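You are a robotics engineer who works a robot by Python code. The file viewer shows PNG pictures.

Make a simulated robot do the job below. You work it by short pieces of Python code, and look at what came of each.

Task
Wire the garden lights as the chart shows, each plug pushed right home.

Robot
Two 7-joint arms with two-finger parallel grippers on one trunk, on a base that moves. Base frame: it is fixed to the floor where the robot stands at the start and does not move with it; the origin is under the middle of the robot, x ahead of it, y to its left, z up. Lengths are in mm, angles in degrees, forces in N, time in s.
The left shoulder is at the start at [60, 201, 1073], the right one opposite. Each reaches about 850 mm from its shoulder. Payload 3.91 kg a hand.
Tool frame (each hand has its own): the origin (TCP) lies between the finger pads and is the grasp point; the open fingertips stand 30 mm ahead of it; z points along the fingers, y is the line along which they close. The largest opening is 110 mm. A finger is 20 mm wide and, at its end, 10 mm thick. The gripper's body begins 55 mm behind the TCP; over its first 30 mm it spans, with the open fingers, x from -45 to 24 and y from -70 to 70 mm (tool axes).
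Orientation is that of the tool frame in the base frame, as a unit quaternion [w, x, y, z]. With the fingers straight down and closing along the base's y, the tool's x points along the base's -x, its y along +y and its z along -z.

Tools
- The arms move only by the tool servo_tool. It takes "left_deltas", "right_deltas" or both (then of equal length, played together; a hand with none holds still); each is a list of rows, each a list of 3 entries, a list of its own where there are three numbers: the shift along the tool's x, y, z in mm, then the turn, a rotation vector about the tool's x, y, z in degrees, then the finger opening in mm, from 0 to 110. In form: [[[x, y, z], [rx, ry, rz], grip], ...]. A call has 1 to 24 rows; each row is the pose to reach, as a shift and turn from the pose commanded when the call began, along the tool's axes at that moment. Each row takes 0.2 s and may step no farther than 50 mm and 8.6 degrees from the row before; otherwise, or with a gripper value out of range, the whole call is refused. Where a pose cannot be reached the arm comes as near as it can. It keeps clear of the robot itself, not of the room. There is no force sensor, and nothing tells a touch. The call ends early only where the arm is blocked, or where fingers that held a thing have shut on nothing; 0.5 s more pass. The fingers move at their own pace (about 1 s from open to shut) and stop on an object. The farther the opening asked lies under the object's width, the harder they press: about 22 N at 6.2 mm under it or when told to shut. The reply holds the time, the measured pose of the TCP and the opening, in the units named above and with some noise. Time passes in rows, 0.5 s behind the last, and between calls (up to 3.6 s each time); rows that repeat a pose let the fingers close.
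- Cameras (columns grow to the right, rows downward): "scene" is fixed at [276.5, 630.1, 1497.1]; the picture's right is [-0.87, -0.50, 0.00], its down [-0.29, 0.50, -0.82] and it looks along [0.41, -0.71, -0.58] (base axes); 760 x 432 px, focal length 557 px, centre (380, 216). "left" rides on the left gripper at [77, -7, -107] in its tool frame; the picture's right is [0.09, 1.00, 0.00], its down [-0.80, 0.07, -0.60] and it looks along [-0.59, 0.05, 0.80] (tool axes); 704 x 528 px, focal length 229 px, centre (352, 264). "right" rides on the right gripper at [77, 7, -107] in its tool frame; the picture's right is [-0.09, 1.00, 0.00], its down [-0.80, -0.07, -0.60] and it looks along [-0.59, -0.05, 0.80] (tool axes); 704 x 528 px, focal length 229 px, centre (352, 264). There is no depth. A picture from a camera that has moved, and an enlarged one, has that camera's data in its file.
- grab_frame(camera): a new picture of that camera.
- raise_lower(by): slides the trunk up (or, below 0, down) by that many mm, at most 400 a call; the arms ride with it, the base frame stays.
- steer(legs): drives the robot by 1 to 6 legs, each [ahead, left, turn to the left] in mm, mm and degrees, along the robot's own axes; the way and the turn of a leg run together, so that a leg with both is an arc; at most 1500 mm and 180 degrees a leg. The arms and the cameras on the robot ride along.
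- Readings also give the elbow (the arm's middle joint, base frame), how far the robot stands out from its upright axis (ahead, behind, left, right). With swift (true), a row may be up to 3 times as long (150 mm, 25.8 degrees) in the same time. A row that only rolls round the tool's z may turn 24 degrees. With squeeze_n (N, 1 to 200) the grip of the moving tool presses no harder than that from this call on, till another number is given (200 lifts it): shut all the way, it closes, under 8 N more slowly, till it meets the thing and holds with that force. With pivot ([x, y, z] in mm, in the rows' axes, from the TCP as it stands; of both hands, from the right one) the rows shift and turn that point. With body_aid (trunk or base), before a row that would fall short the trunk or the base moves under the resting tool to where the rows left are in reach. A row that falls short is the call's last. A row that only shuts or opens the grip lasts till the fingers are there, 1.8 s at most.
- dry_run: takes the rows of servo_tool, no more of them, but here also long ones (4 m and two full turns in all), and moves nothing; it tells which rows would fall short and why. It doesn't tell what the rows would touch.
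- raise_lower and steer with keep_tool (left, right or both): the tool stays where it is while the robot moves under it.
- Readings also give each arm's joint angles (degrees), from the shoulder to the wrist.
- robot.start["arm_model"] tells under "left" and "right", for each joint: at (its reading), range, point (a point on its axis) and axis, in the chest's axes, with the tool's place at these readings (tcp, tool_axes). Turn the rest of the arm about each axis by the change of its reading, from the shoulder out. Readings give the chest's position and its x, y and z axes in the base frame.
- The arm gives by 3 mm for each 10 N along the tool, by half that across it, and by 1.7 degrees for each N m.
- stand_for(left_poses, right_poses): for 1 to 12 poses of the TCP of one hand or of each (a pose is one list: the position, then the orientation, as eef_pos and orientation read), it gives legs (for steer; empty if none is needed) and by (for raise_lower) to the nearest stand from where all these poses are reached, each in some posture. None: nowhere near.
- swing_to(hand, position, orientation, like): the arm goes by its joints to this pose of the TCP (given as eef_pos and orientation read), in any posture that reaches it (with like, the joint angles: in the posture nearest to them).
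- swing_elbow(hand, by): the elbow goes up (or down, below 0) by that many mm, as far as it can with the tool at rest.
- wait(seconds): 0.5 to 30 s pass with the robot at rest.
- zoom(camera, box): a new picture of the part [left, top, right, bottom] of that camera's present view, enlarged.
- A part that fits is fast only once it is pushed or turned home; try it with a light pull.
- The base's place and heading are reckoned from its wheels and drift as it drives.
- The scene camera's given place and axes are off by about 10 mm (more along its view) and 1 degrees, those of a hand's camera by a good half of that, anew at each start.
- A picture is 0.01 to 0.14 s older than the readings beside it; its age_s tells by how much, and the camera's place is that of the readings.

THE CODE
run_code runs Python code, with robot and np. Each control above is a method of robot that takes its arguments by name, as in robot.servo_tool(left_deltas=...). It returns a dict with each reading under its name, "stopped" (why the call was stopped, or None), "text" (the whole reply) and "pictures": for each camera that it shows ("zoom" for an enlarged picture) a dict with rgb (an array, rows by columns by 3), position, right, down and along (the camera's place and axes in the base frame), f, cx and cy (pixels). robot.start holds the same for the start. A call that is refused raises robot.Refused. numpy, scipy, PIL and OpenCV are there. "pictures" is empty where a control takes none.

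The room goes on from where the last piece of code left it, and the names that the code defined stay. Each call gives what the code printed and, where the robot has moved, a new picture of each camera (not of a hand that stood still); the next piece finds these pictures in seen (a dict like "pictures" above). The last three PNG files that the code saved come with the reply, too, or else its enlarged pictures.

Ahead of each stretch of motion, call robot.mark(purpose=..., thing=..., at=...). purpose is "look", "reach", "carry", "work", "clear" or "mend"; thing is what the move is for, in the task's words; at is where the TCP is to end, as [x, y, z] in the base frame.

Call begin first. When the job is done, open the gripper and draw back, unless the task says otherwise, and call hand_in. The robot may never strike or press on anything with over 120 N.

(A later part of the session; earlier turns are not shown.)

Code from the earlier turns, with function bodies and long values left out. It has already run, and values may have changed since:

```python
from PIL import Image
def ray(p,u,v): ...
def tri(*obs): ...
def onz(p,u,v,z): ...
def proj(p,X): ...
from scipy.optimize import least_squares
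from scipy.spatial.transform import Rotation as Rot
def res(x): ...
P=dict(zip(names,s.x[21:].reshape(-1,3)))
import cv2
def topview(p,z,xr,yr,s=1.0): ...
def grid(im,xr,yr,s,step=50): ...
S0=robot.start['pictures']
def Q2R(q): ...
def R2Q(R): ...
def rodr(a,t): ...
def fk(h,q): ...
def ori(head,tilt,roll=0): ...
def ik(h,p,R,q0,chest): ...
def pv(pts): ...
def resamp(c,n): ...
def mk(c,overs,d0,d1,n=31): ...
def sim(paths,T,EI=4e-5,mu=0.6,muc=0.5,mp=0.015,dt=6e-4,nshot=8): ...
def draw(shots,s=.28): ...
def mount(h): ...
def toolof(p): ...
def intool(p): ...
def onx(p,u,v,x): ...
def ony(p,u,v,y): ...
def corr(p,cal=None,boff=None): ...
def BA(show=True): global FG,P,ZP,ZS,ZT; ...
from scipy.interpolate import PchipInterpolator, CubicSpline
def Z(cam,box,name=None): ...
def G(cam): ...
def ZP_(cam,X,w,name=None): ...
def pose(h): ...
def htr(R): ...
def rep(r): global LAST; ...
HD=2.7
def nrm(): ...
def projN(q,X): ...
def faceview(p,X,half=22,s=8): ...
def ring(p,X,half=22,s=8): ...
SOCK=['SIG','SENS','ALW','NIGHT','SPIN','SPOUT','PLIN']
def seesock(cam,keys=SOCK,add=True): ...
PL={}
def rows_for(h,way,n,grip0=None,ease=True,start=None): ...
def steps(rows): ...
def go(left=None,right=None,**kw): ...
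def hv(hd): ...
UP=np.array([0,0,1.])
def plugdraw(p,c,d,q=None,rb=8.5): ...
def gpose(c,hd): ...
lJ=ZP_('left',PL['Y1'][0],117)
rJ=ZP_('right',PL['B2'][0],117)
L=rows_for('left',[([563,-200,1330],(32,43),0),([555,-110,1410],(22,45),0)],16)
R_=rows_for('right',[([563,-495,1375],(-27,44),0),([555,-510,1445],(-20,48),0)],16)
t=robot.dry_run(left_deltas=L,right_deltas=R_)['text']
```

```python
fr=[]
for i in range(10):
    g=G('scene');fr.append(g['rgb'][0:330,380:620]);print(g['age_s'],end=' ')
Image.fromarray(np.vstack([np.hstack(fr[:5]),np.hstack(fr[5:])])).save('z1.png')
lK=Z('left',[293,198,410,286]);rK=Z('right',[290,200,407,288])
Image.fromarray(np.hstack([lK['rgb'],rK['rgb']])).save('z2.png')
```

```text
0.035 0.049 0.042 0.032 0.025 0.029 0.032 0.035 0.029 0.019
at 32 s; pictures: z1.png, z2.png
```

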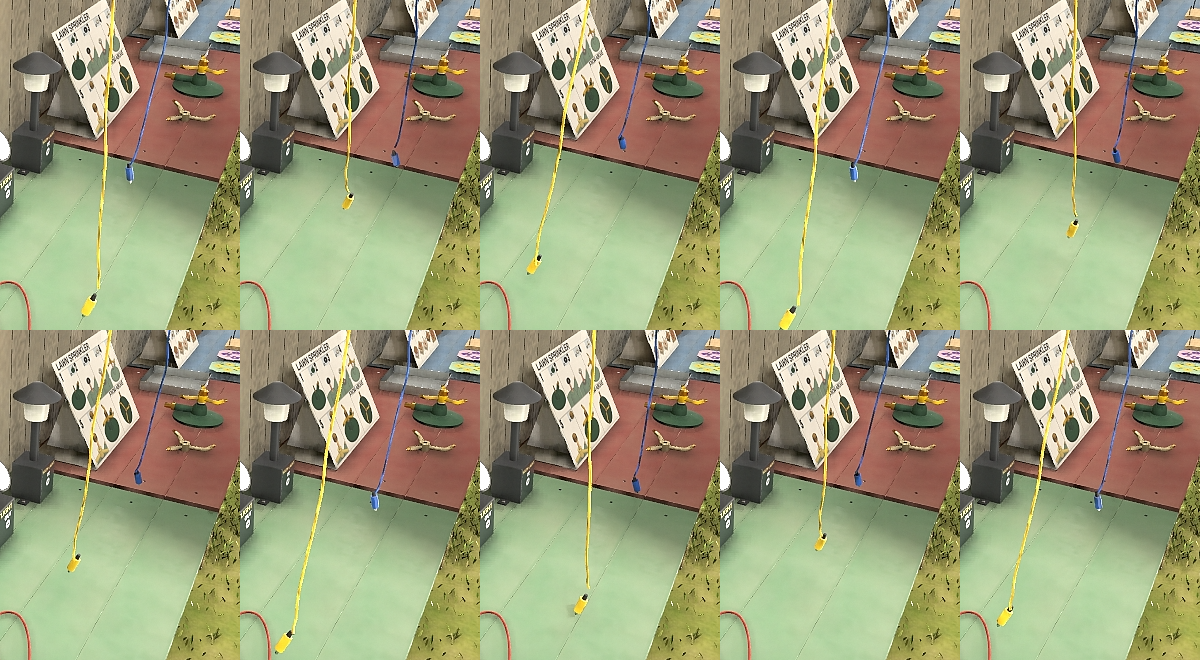

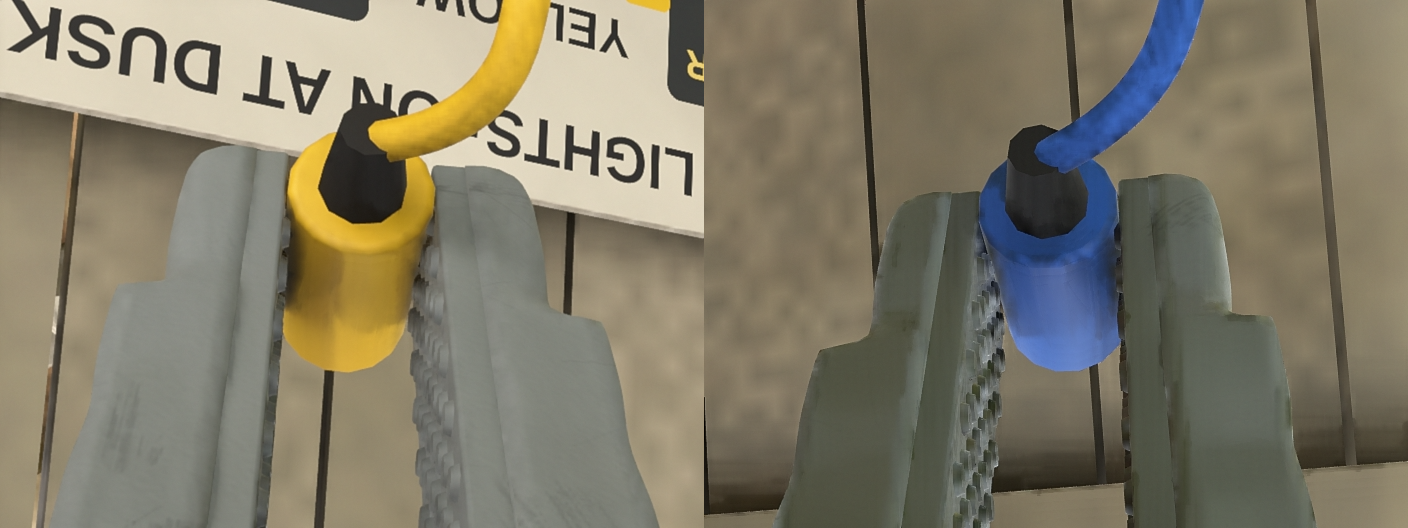

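```python
def lowest(g,col):
    im=g['rgb'].astype(int);r,gg,b=im[...,0],im[...,1],im[...,2]
    m=((r>200)&(gg>150)&(b<110)&(r-b>120)) if col=='y' else ((b>130)&(b-r>80)&(b-gg>40))
    m[:130]=0;m[:,:400]=0
    for v in range(130,432):m[v,int(590-(v-183)*.35):]=0
    v,u=np.nonzero(m);k=v>v.max()-10;return int(u[k].mean()),int(v[k].mean())
tr=[]
for i in range(70):
    g=G('scene');tr.append(lowest(g,'y')+lowest(g,'b'))
tr=np.array(tr)
for i in range(0,70,10):print(tr[i:i+10].min(0),tr[i:i+10].max(0))
```

```text
Traceback (most recent call last):
  File "code28", line 9, in <module>
    g=G('scene');tr.append(lowest(g,'y')+lowest(g,'b'))
                                         ~~~~~~^^^^^^^
  File "code28", line 6, in lowest
    v,u=np.nonzero(m);k=v>v.max()-10;return int(u[k].mean()),int(v[k].mean())
                          ~~~~~^^
ValueError: zero-size array to reduction operation maximum which has no identity
at 45 s; pictures: none, as the robot has not moved
```

```python
print(tr)
def lowest(g,col):
    im=g['rgb'].astype(int);r,gg,b=im[...,0],im[...,1],im[...,2]
    m=((r>200)&(gg>150)&(b<110)&(r-b>120)) if col=='y' else ((b>80)&(b-r>40)&(b-gg>25))
    m[:110]=0;m[:,:400]=0
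    for v in range(110,432):m[v,int(590-(v-183)*.35):]=0
    v,u=np.nonzero(m)
    if len(v)==0:return (np.nan,np.nan)
    k=v>v.max()-10;return int(u[k].mean()),int(v[k].mean())
tr=[]
for i in range(50):
    g=G('scene');tr.append(lowest(g,'y')+lowest(g,'b'))
tr=np.array(tr)
for i in range(0,50,10):print(np.nanmin(tr[i:i+10],0),np.nanmax(tr[i:i+10],0))
Z('scene',[400,130,680,290],'z1.png');
```

```text
[(435, 302, 514, 165), (489, 254, 532, 165), (463, 242, 522, 150), (419, 289, 513, 163), (464, 285, 533, 160), (490, 239, 522, 151), (438, 264, 514, 164), (429, 296, 533, 159), (485, 265, 520, 153), (479, 242, 515, 163), (424, 275, 533, 160), (443, 292, 520, 149), (491, 257, 516, 163), (460, 251, 534, 162), (420, 282, 520, 154), (464, 283, 517, 163), (490, 249, 532, 159)]
[426 254 524 161] [486 283 524 161]
[431 259 524 161] [479 279 524 161]
[435 260 524 161] [480 279 524 161]
[447 266 524 161] [451 268 524 161]
[451 267 524 161] [451 268 524 161]
at 64 s; pictures: z1.png
```

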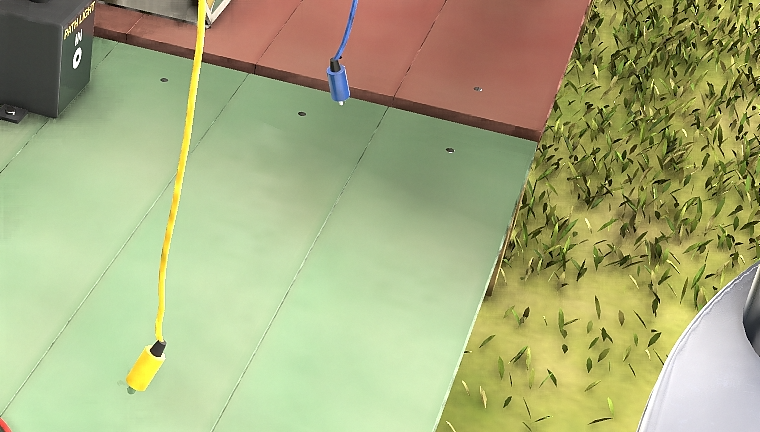

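```python
s_=Z('scene',[400,130,680,290])
for z in(819,830,845,860,880):print(z,onz(corr(s_),131,388,z),onz(corr(s_),340,103,z))
for h in('left','right'):
    p,R=pose(h);print(h,p,'tail',p+R@(ori(0,30).T@[-10,0,-24.5]))
Z('scene',[390,225,517,297],'z1.png');Z('scene',[460,120,587,192],'z2.png');
```

```text
819 [ 562.67 -133.74  819.  ] [ 561.54 -597.94  819.  ]
830 [ 558.07 -121.45  830.  ] [ 556.95 -578.13  830.  ]
845 [ 551.79 -104.68  845.  ] [ 550.7  -551.11  845.  ]
860 [545.51 -87.92 860.  ] [ 544.44 -524.09  860.  ]
880 [537.14 -65.57 880.  ] [ 536.1  -488.07  880.  ]
left [ 558.06 -110.95 1411.78] tail [ 554.84 -112.25 1385.55]
right [ 553.43 -512.23 1447.02] tail [ 551.78 -511.53 1420.62]
at 64 s; pictures: z1.png, z2.png
```

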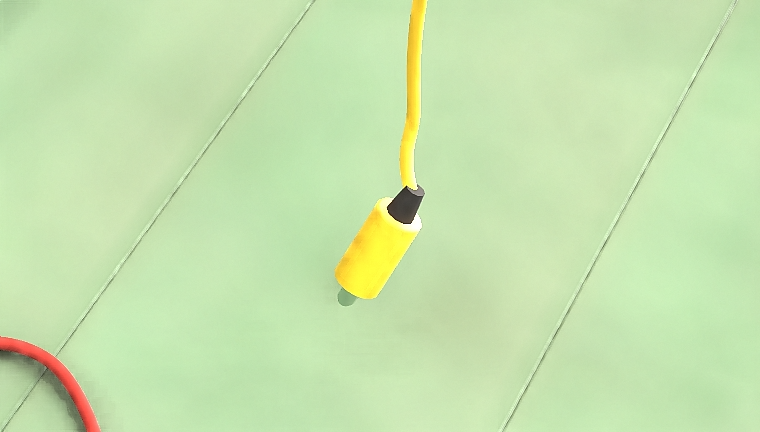

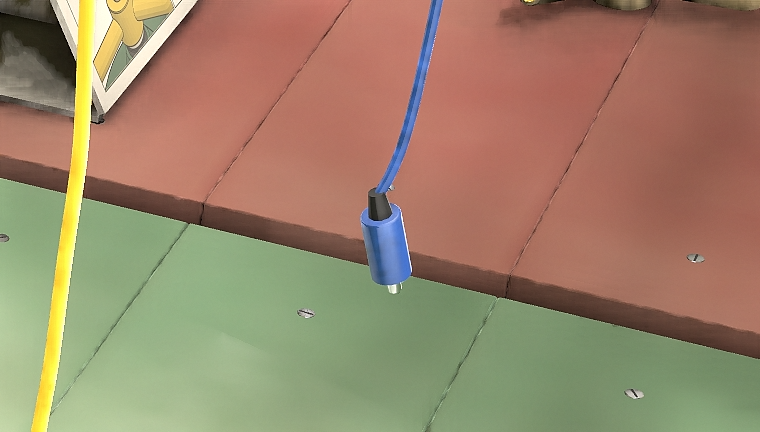

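```python
def hang(t):
    t=np.array(t,float);q=t+np.outer(np.linspace(0,520,31),[0,0,-1])
    return np.vstack([t+[36,0,0],t+[12,0,0],q,q[-1]+[1,0,-12],q[-1]+[3,0,-36]])
wY=[(625,245,1412),(590,252,1350),(500,262,1260),(455,300,1190),(490,335,1110),(590,320,975),(676,299,889)]
wB=[(600,-385,1412),(570,-388,1350),(505,-398,1270),(470,-440,1195),(510,-480,1115),(620,-485,975),(713,-480,889)]
rows=[]
for EI in(2e-5,6e-5,1.5e-4):
    Y0=hang(np.array(wY[0])-[10,0,819+26]);B0=hang(np.array(wB[0])-[10,0,819+26])
    def tp(w):
        w=np.array(w,float);s=np.r_[0,np.cumsum(np.linalg.norm(np.diff(w,axis=0),axis=1))];s=s/s[-1]*4.8+1;t=np.linspace(1,5.8,25)
        return np.c_[t,PchipInterpolator(s,w-w[0])(t)]
    X=sim({'Y1':tp(wY),'B1':tp(wB)},7.2,EI=EI)[-1]
    im=grid(topview(G('scene'),822,(340,850),(-620,400),1.0),(340,850),(-620,400),1.0);n=len(Y0)
    for i in range(2*n-1):
        if i!=n-1:cv2.line(im,(int(400-X[i,1]),int(850-X[i,0])),(int(400-X[i+1,1]),int(850-X[i+1,0])),(0,0,0),10 if i in(0,n-2,n,2*n-2) else 2,cv2.LINE_AA)
    rows.append(im);print(X[:,2].max())
Image.fromarray(np.vstack(rows)).save('z1.png')
```

```text
43.99999999999993
43.99999999999993
43.99999999999993
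at 64 s; pictures: z1.png
```

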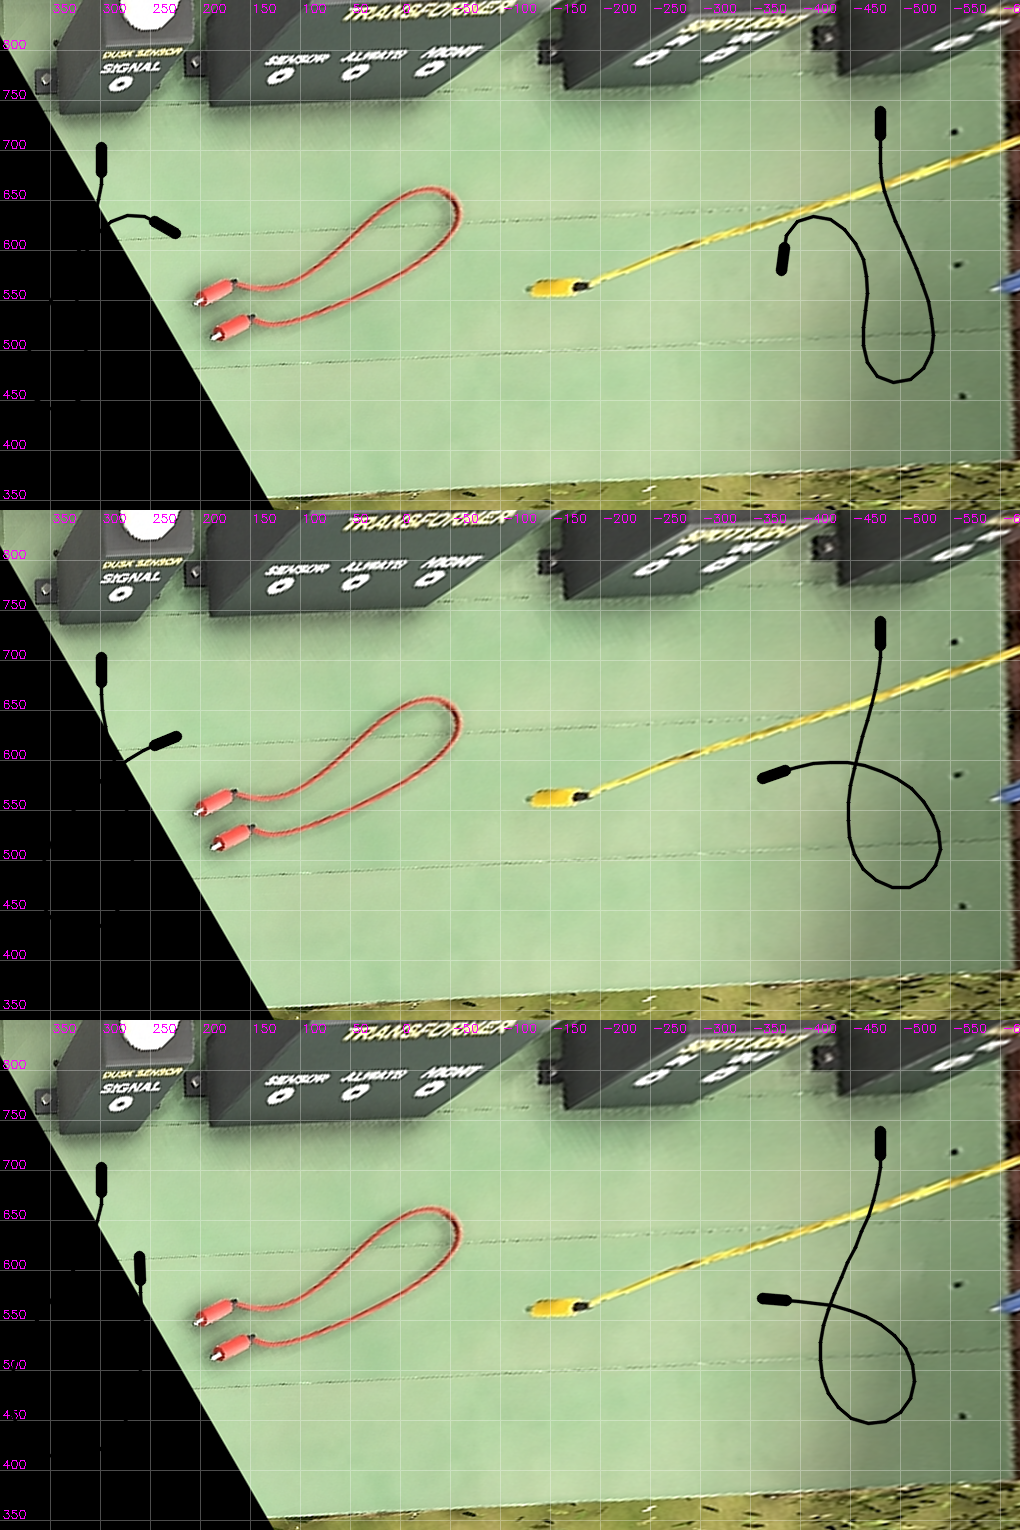

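```python
def rows_t(h,end,ts):
    p0,R0=pose(h);a=np.r_[p0,htr(R0)];b=np.r_[end[0],(list(end[1])+[0])[:3]];out=[]
    for t in ts:
        k=a+(b-a)*t
        out.append([(R0.T@(k[:3]-p0)).tolist(),np.degrees(Rot.from_matrix(R0.T@ori(*k[3:6])).as_rotvec()).tolist(),float(end[2])])
    return out
def sway(n,T=1.47):
    v=np.convolve(np.ones(int(T*100)),np.ones(int(n*20-T*100)+1));s=np.cumsum(v)/v.sum();s=np.r_[s,1,1,1]
    return s[np.arange(1,n+1)*20-1]
ts=sway(17)
L=rows_t('left',([645,238,1412],(8,55),0),ts)
p0,R0=pose('left')
for i,row in enumerate(L):row[0]=(np.array(row[0])+R0.T@(UP*14*np.sin(np.pi*(i+1)/17)**2)).tolist()
R_=rows_t('right',([635,-380,1412],(0,50),0),ts)
print(steps(L),steps(R_));t=robot.dry_run(left_deltas=L,right_deltas=R_)['text'];print(t)
if t.startswith('every'):
    robot.mark(purpose='carry',thing='yellow plug to DUSK SENSOR SIGNAL, blue plug to PATH LIGHT IN',at=[676,299,889])
    r=go(L,R_)
```

```text
(np.float64(37.1), np.float64(1.8)) (np.float64(16.4), np.float64(2.0))
every row is in reach
t 69.0 stopped: None chest [74.1, -178.8, 1071.8]
left [ 644.2  237.1 1414.7] cam-derived [ 645.58  236.86 1413.38] [ 7.58 55.07  0.07] w 13.6 q [-5.8, 14.3, -15.4, 43.0, -8.4, 64.2, -10.9]
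right [ 634.3 -379.8 1410.6] cam-derived [ 635.09 -378.34 1411.42] [-0.33 49.82 -0.26] w 13.8 q [-11.5, 16.3, 21.8, 52.4, -43.7, 73.8, 18.8]
at 70 s; pictures: scene, right, left
```

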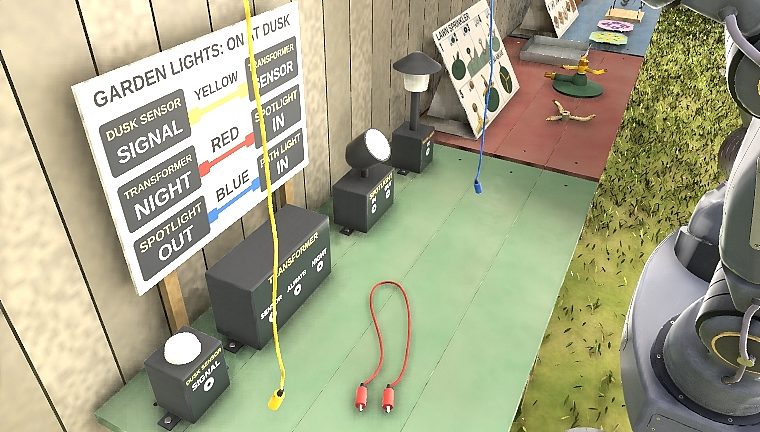

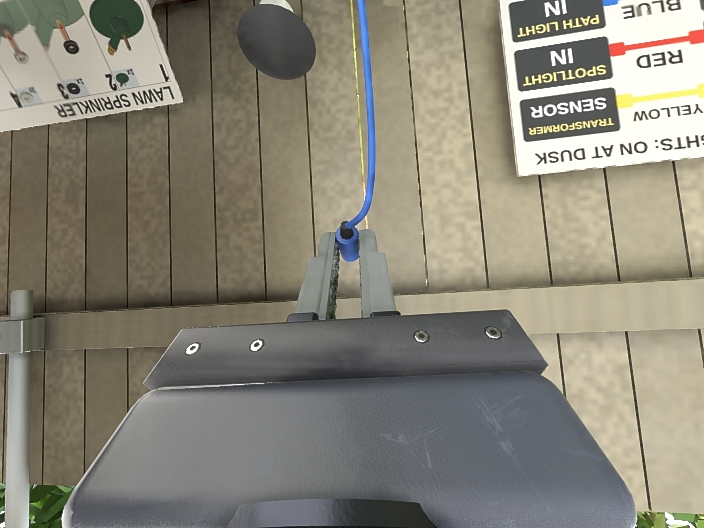

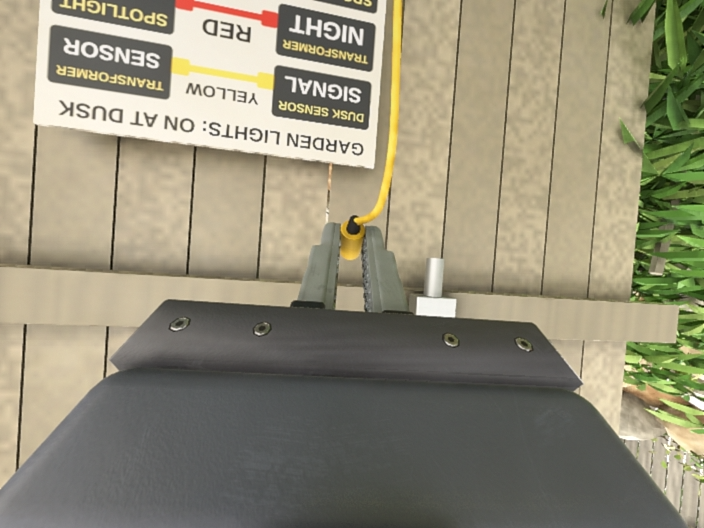

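```python
L=rows_for('left',[([622,242,1390],(7,52),0),([550,256,1360],(5,46),0),([475,266,1285],(3,40),0)],11)
R_=rows_for('right',[([614,-381,1390],(0,49),0),([550,-392,1360],(1,45),0),([485,-405,1285],(2,40),0)],11)
print(steps(L),steps(R_));t=robot.dry_run(left_deltas=L,right_deltas=R_)['text'];print(t)
if t.startswith('every'):
    r=go(L,R_)
    sY=Z('scene',[200,320,400,432],'z1.png');sB_=Z('scene',[420,140,580,230],'z2.png')
```

```text
(np.float64(24.3), np.float64(2.0)) (np.float64(22.4), np.float64(1.4))
every row is in reach
t 76.0 stopped: None chest [73.8, -178.1, 1072.6]
left [ 474.9  266.2 1284.9] cam-derived [ 474.82  265.58 1283.77] [ 3.03 40.15 -0.  ] w 13.6 q [-2.3, -12.5, -19.3, 83.7, -9.5, 63.3, -21.9]
right [ 486.  -407.5 1286.8] cam-derived [ 486.82 -407.59 1285.18] [ 2.03 40.    0.37] w 13.8 q [-3.6, -12.5, 15.2, 96.6, -25.8, 62.4, 15.3]
at 78 s; pictures: scene, right, left, z1.png, z2.png
```

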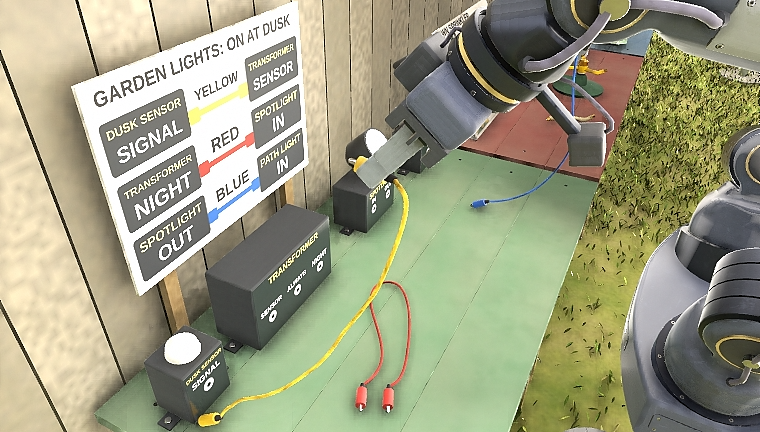

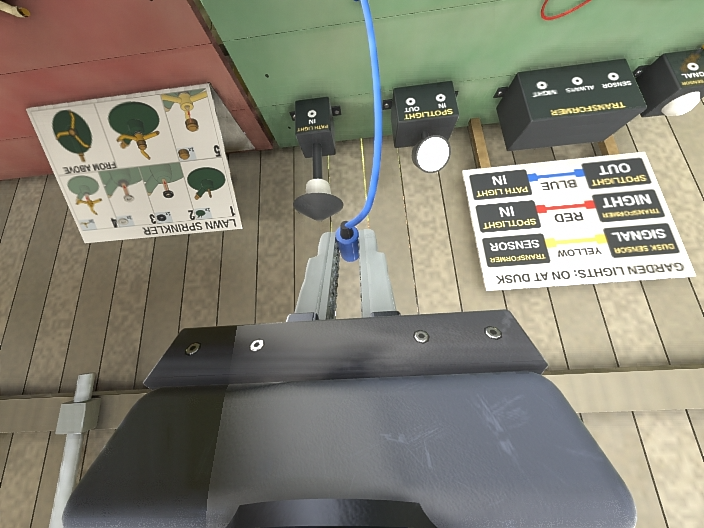

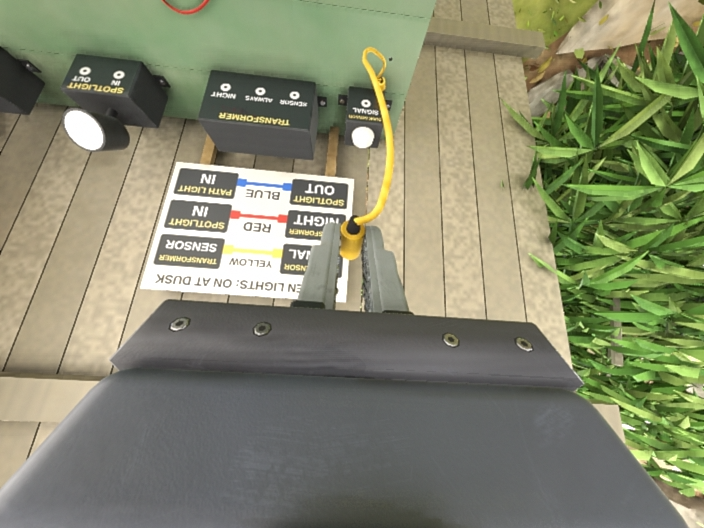

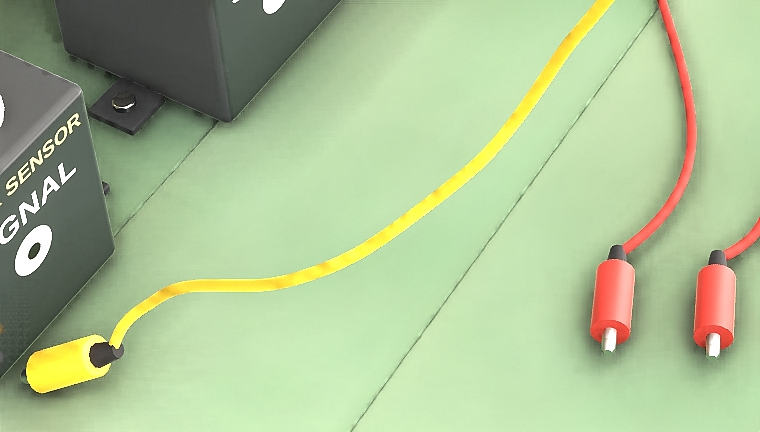

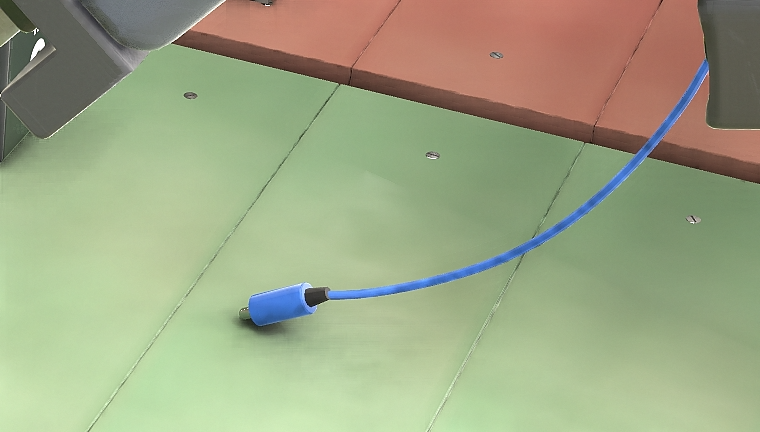

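```python
fr=[G('scene')['rgb'][140:432,140:440] for i in range(4)]
Image.fromarray(np.hstack(fr)).save('z1.png')
sY=Z('scene',[160,360,287,432],'z2.png');lY=Z('left',[320,30,437,118],'z3.png')
```

```text
at 82 s; pictures: z1.png, z2.png, z3.png
```

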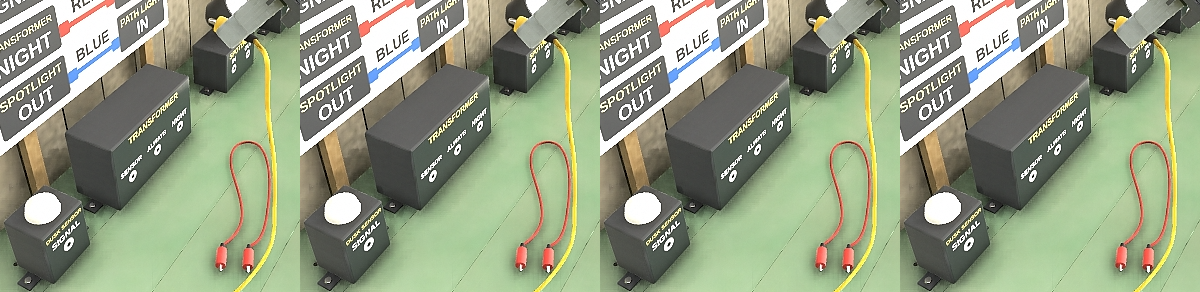

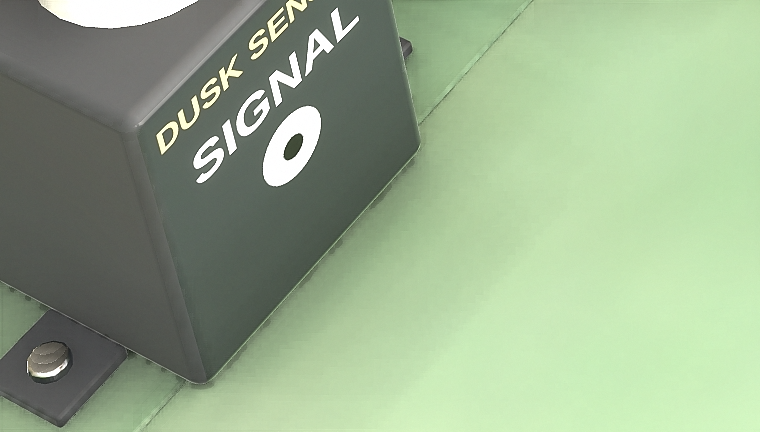

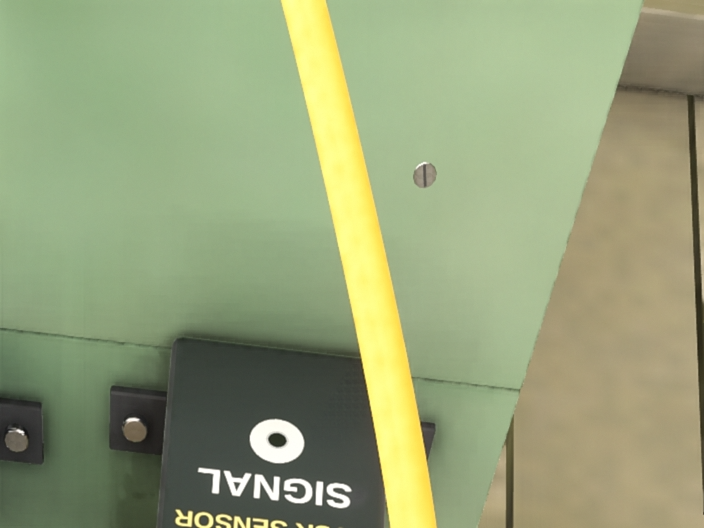

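```python
a=G('scene');b=G('right');c=G('left')
Image.fromarray(a['rgb']).save('z1.png');Image.fromarray(np.hstack([b['rgb'],c['rgb']])).save('z2.png')
s_=Z('scene',[290,330,470,432],'z3.png')
```

```text
at 82 s; pictures: z1.png, z2.png, z3.png
```

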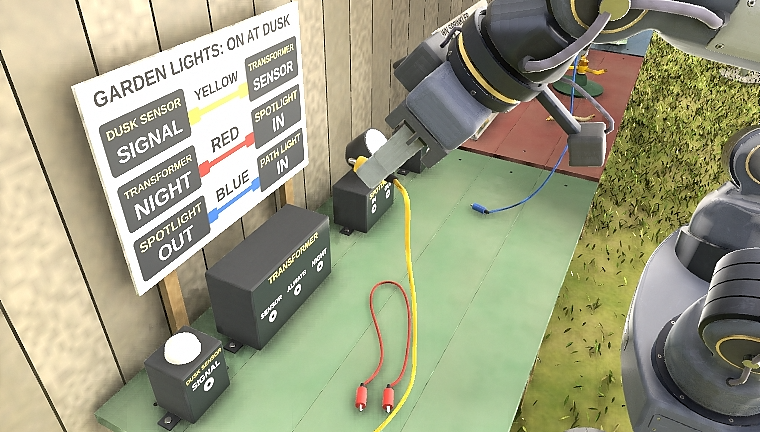

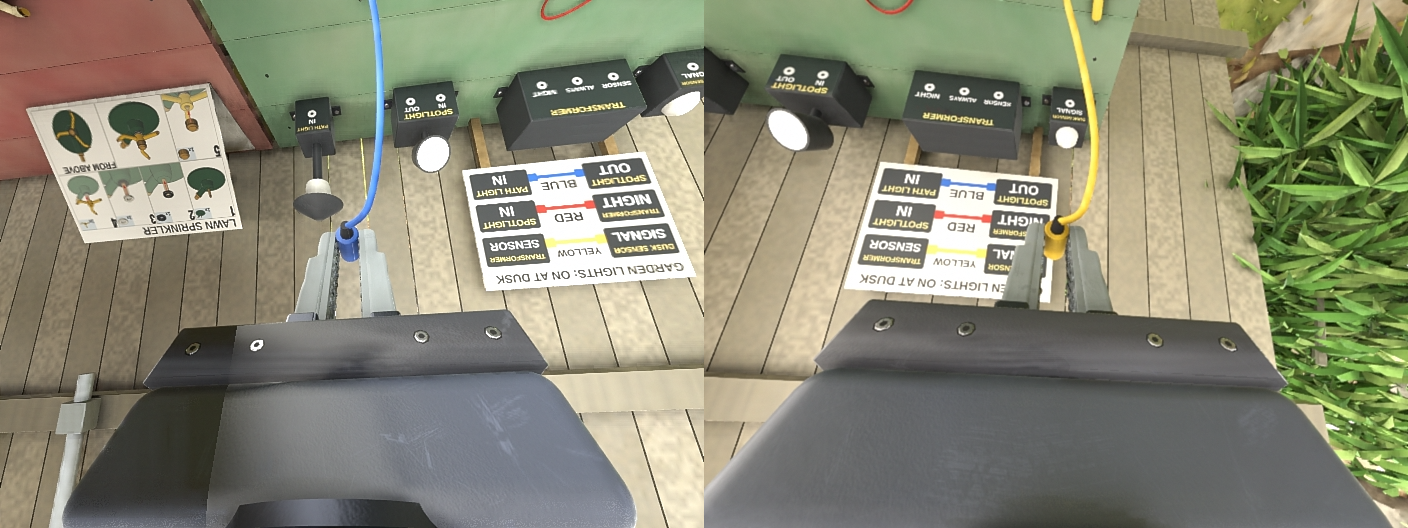

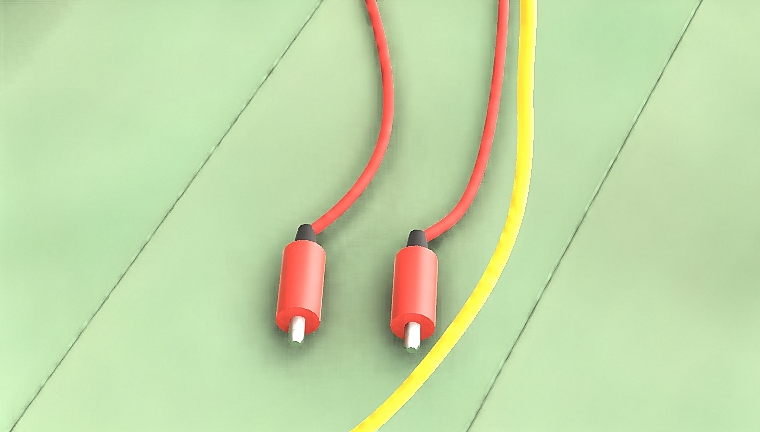

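```python
lY=Z('left',[335,0,452,88],'z2.png');print(onz(corr(c),393,21,ZP),onz(corr(c),394,0,ZP))
print('blue',onz(corr(a),471,205,ZP),onz(corr(a),488,212,ZP))
def hang2(t,tail,hd):
    t=np.array(t,float);tail=np.array(tail,float);d=hv(hd)
    for k in np.linspace(0,200,201):
        ctr=np.array([t,t+[-20,0,-200],tail-d*(60+k),tail]);u=np.linspace(0,1,400)[:,None]
        q=(1-u)**3*ctr[0]+3*u*(1-u)**2*ctr[1]+3*u*u*(1-u)*ctr[2]+u**3*ctr[3];s=np.r_[0,np.cumsum(np.linalg.norm(np.diff(q,axis=0),axis=1))]
        if s[-1]>=520:break
    q=np.stack([np.interp(np.linspace(0,s[-1],31),s,q[:,j]) for j in range(3)],1)
    return np.vstack([t+[36,0,0],t+[12,0,0],q,tail+12*d,tail+36*d])
wY=[(475,266,1284),(440,285,1200),(455,265,1110),(560,260,990),(640,205,920),(684,149,889)]
wB=[(487,-407,1285),(465,-420,1200),(490,-465,1115),(610,-482,975),(713,-480,889)]
rows=[]
for EI in(2e-5,6e-5,1.5e-4):
    Y0=hang2(np.array(wY[0])-[10,0,819+26],[565,335,9],5);B0=hang2(np.array(wB[0])-[10,0,819+26],[590,-340,9],-45)
    X=sim({'Y1':tp(wY),'B1':tp(wB)},7.2,EI=EI)[-1]
    im=grid(topview(S0['left'],822,(340,850),(-620,400),.8),(340,850),(-620,400),.8);n=len(Y0)
    for i in range(2*n-1):
        if i!=n-1:cv2.line(im,(int(.8*(400-X[i,1])),int(.8*(850-X[i,0]))),(int(.8*(400-X[i+1,1])),int(.8*(850-X[i+1,0]))),(0,0,0),10 if i in(0,n-2,n,2*n-2) else 2,cv2.LINE_AA)
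    rows.append(im)
Image.fromarray(np.vstack(rows)).save('z1.png')
```

```text
[615.04 324.43 826.4 ] [590.1  318.52 826.4 ]
blue [ 610.63 -364.23  826.4 ] [ 568.41 -357.02  826.4 ]
at 82 s; pictures: z2.png, z1.png
```

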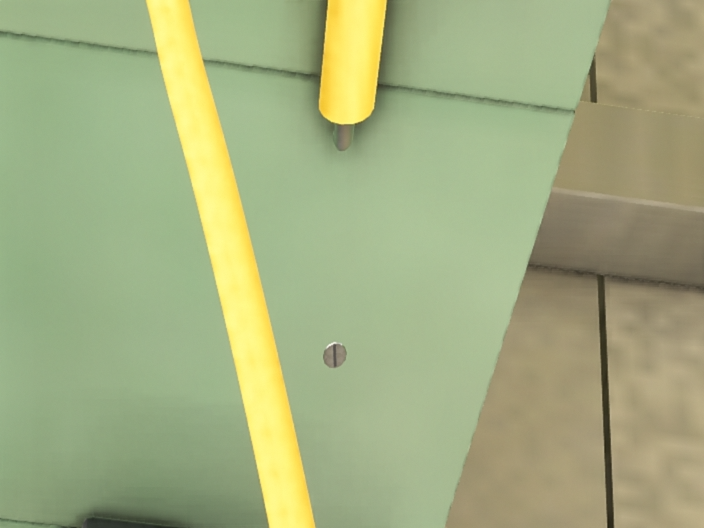

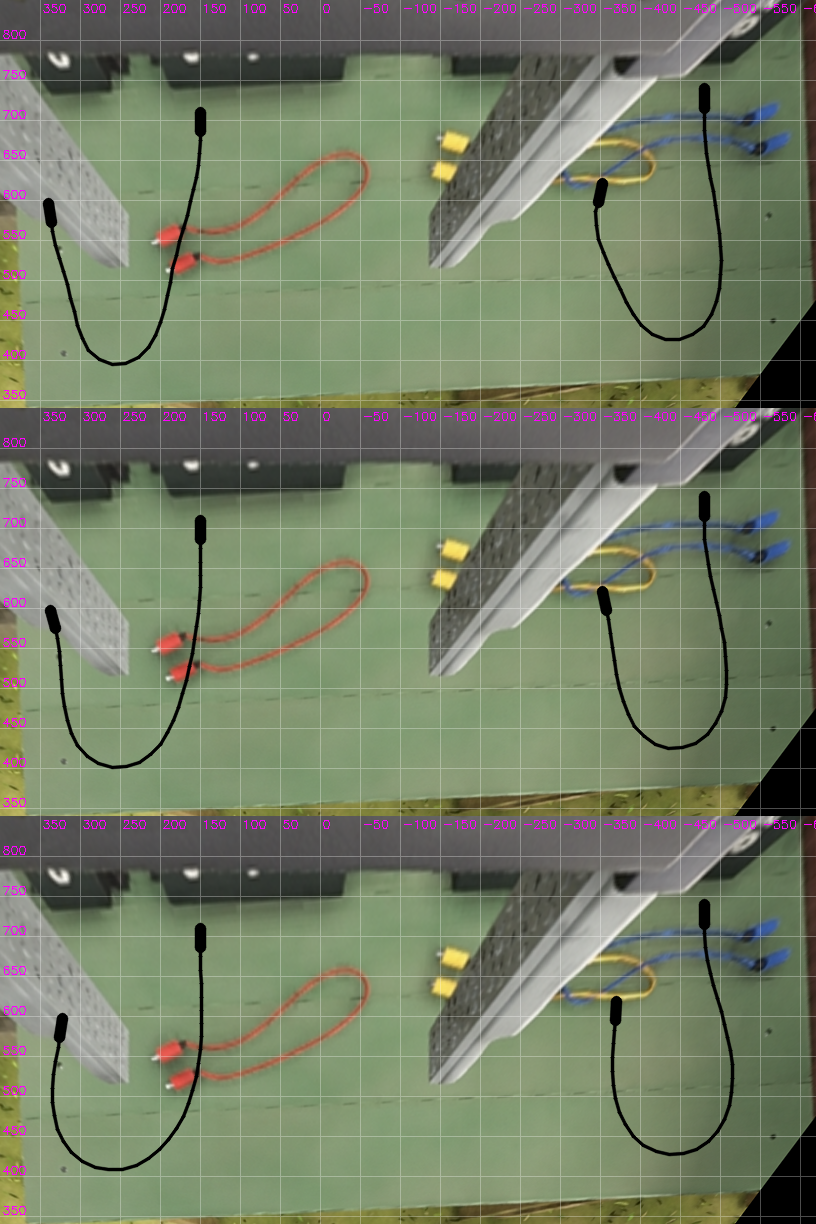

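```python
n_,l_=nrm()
def pre(k,gap):return P[k]-(37+gap)*nrm()[0]+24.5*UP
L=rows_for('left',[([440,285,1200],(3,35),0),([455,280,1105],(3,31),0),([570,262,975],(-8,30),0)],16)
R_=rows_for('right',[([468,-425,1200],(2,35),0),([495,-470,1110],(2.7,31),0),([610,-488,975],(2.7,30),0),(pre('PLIN',28),(HD,30),0)],16)
print(steps(L),steps(R_));t=robot.dry_run(left_deltas=L,right_deltas=R_)['text'];print(t)
if t.startswith('every'):
    robot.mark(purpose='carry',thing='yellow plug to TRANSFORMER SENSOR, blue plug to PATH LIGHT IN',at=pre('SENS',20).tolist())
    r=go(L,R_)
    sY=Z('scene',[260,320,460,432],'z1.png');sB_=Z('scene',[410,120,600,230],'z2.png')
```

```text
(np.float64(28.0), np.float64(2.3)) (np.float64(36.8), np.float64(1.9))
every row is in reach
t 85.5 stopped: None chest [74.5, -178.2, 1071.8]
left [570.5 265.3 974.2] cam-derived [571.22 264.7  973.86] [-7.82 29.82 -0.05] w 13.6 q [11.8, 23.3, -26.8, 97.5, 29.6, 31.3, -68.3]
right [ 708.3 -477.3  888.4] cam-derived [ 709.08 -477.24  887.67] [ 2.85 30.09 -0.3 ] w 13.8 q [8.5, 46.5, -5.3, 84.5, -22.4, 16.7, 0.3]
at 86 s; pictures: scene, right, left, z1.png, z2.png
```

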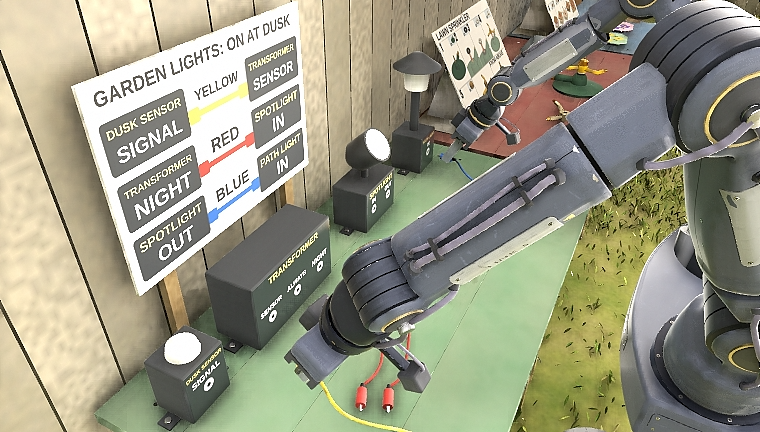

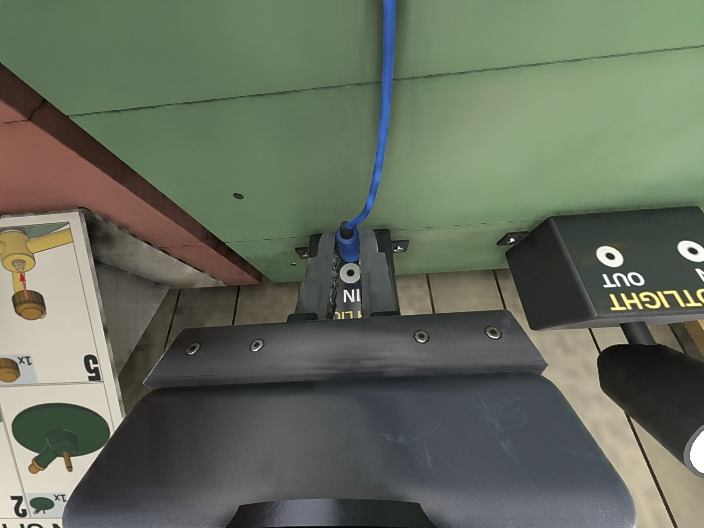

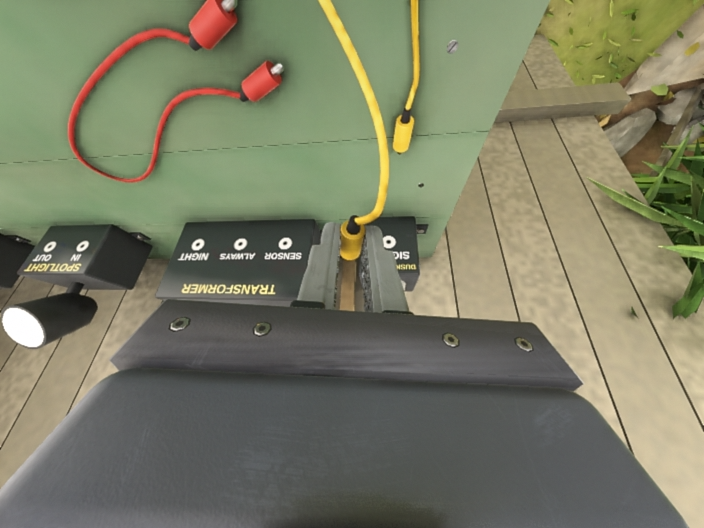

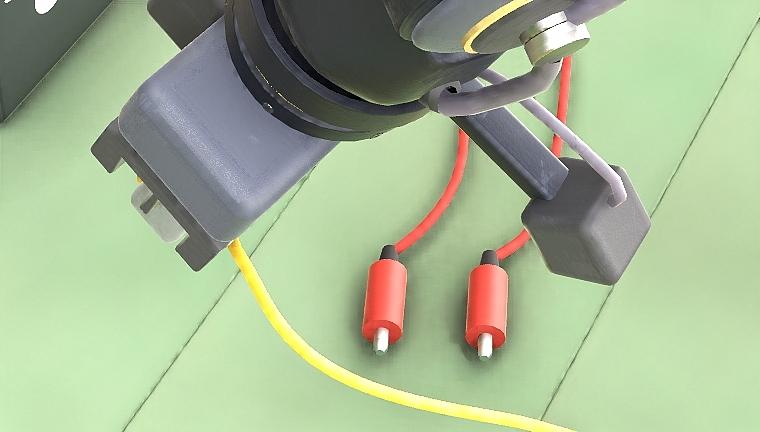

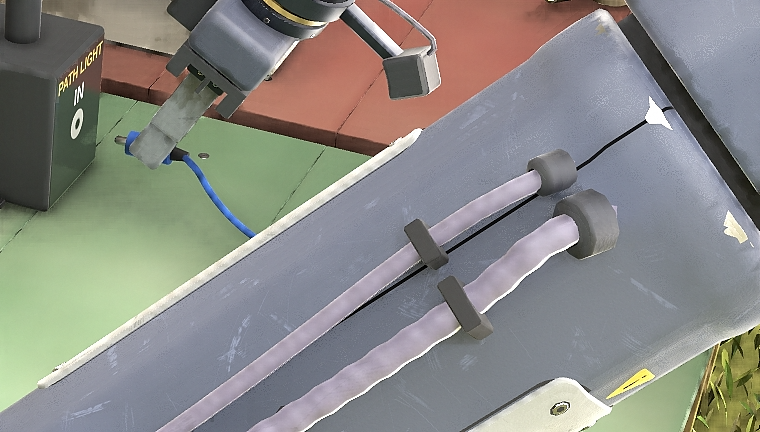

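```python
Image.fromarray(np.vstack([seesock(c) for c in('left','right')])).save('z3.png')
BA(show=False)
for k in SOCK:print(k,P[k])
from scipy.ndimage import map_coordinates
def colmap(rgb,col):
    f=cv2.GaussianBlur(rgb.astype('f4'),(0,0),1.0);r,g,b=f[...,0],f[...,1],f[...,2];s=r+g+b+60
    return {'y':(r-b)/s,'b':(b-(r+g)/2)/s,'r':(r-g)/s}[col]
H30=ori(0,30)
def fitplug(h,col,x0=(13.5,0,-24.5,0,0),prior=(1.0,.5,1.0,3,3)):
    p=Z(h,[293,198,410,286]);q=corr(intool(p));cm=colmap(p['rgb'],col)
    # arcs: (s, r, angles from top in deg, sign of colour step outward)
    arcs=[(-13.3,7.35,np.r_[95:140:5,-140:-94:5],-1),(-13.5,4.4,np.r_[-90:91:10],1),(14.3,7.35,np.r_[-70:71:5],-1)]
    def pts(x,dr=0):
        d=rodr([0,0,1],np.radians(x[3]))@rodr([0,1,0],-np.radians(x[4]));o=[]
        for s_,r_,an,sg in arcs:
            a=np.radians(an);o.append(x[:3]+np.c_[np.full(len(a),s_),(r_+dr)*np.sin(a),(r_+dr)*np.cos(a)]@d.T)
        return projN(q,np.vstack(o)@H30)-.5
    sg=np.concatenate([np.full(len(a[2]),a[3]) for a in arcs]);x=np.array(x0,float)
    for W in(18,12,6,4):
        u=pts(x);n=pts(x,.1)-u;n/=np.linalg.norm(n,axis=1)[:,None];t=np.arange(-W,W+.1,.5)
        S=u[:,None]+n[:,None]*t[None,:,None];v=map_coordinates(cm,[S[...,1],S[...,0]],order=1)
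        g=np.gradient(v,axis=1)*sg[:,None];e=u+n*t[g.argmax(1)][:,None]
        s=least_squares(lambda x:np.r_[((pts(x)-e)*n).sum(1)/2.5,(x-x0)/np.array(prior)],x,loss='soft_l1',f_scale=1.0);x=s.x
    im=np.ascontiguousarray(p['rgb']).copy()
    for a,b in zip(pts(x),e):cv2.circle(im,tuple(int(round(v)) for v in a),1,(255,0,255),-1);cv2.circle(im,tuple(int(round(v)) for v in b),0,(0,255,255),-1)
    d=rodr([0,0,1],np.radians(x[3]))@rodr([0,1,0],-np.radians(x[4]))
    print(h,'plug centre (fwd,left,up), yaw, pitch',x,'tip',x[:3]+23.5*d[:,0],'rms px',np.sqrt(np.mean(s.fun[:-5]**2))*2.5)
    return x,im
xY,i1=fitplug('left','y');xB,i2=fitplug('right','b')
fitplug('left','y',prior=(9,9,9,9,9));fitplug('right','b',prior=(9,9,9,9,9))
Image.fromarray(np.hstack([i1,i2])).save('z1.png')
sP=ZP_('scene',P['PLIN']-30*n_,100,'z2.png')
```

```text
left SIG r 9.20 e 0.62 [734.92 301.73 863.81]
left SENS r 9.61 e 0.05 [742.28 151.54 863.94]
left ALW r 9.61 e 0.05 [745.68  81.53 863.95]
left NIGHT r 9.62 e 0.05 [749.02  11.72 864.01]
left SPIN r 9.61 e 0.05 [ 758.91 -195.27  864.06]
left SPOUT r 9.56 e 0.04 [ 761.93 -258.93  864.13]
right SPIN r 9.33 e 0.47 [ 759.08 -198.95  864.76]
right SPOUT r 9.46 e 0.04 [ 762.07 -261.92  865.02]
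right PLIN r 9.21 e 0.35 [ 772.36 -477.71  865.16]
cost 23.325395780098336 406
scene [ 1.52 -3.89  4.16  0.76  0.24 -0.2 ] [3.18 3.22 2.14 0.16 0.16 0.21]
left [ 0.24  0.01  5.55  0.8   0.02 -0.19] [0.16 0.31 0.38 0.06 0.04 0.04]
right [ 2.78 -5.91 -2.86 -0.3  -0.22  0.06] [0.16 0.3  0.39 0.05 0.04 0.04]
z [821.56 864.26 826.67] [0.85 0.41 0.62] fg [ 9.85  0.88 29.95] boff [ 0.55 -1.11  0.09] dp max 0.5811180092307333
SIG [734.7  301.39 864.27]
SENS [742.1  151.79 864.25]
ALW [745.51  81.86 864.3 ]
NIGHT [748.95  11.97 864.3 ]
SPIN [ 759.18 -195.62  864.27]
SPOUT [ 762.4  -259.69  864.2 ]
PLIN [ 772.72 -477.33  864.22]
left plug centre (fwd,left,up), yaw, pitch [ 15.08  -0.04 -23.98  -0.45   1.83] tip [ 38.57  -0.23 -23.23] rms px 1.0064878469842802
right plug centre (fwd,left,up), yaw, pitch [ 15.23  -0.03 -25.76  -0.26   1.46] tip [ 38.72  -0.14 -25.17] rms px 1.1206438354311183
left plug centre (fwd,left,up), yaw, pitch [ 15.67  -0.03 -24.29  -0.48   2.06] tip [ 39.16  -0.23 -23.44] rms px 0.8184947720487028
right plug centre (fwd,left,up), yaw, pitch [ 16.33  -0.12 -26.33  -0.24   1.88] tip [ 39.82  -0.22 -25.55] rms px 1.1238187561661859
at 86 s; pictures: z3.png, z1.png, z2.png
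```

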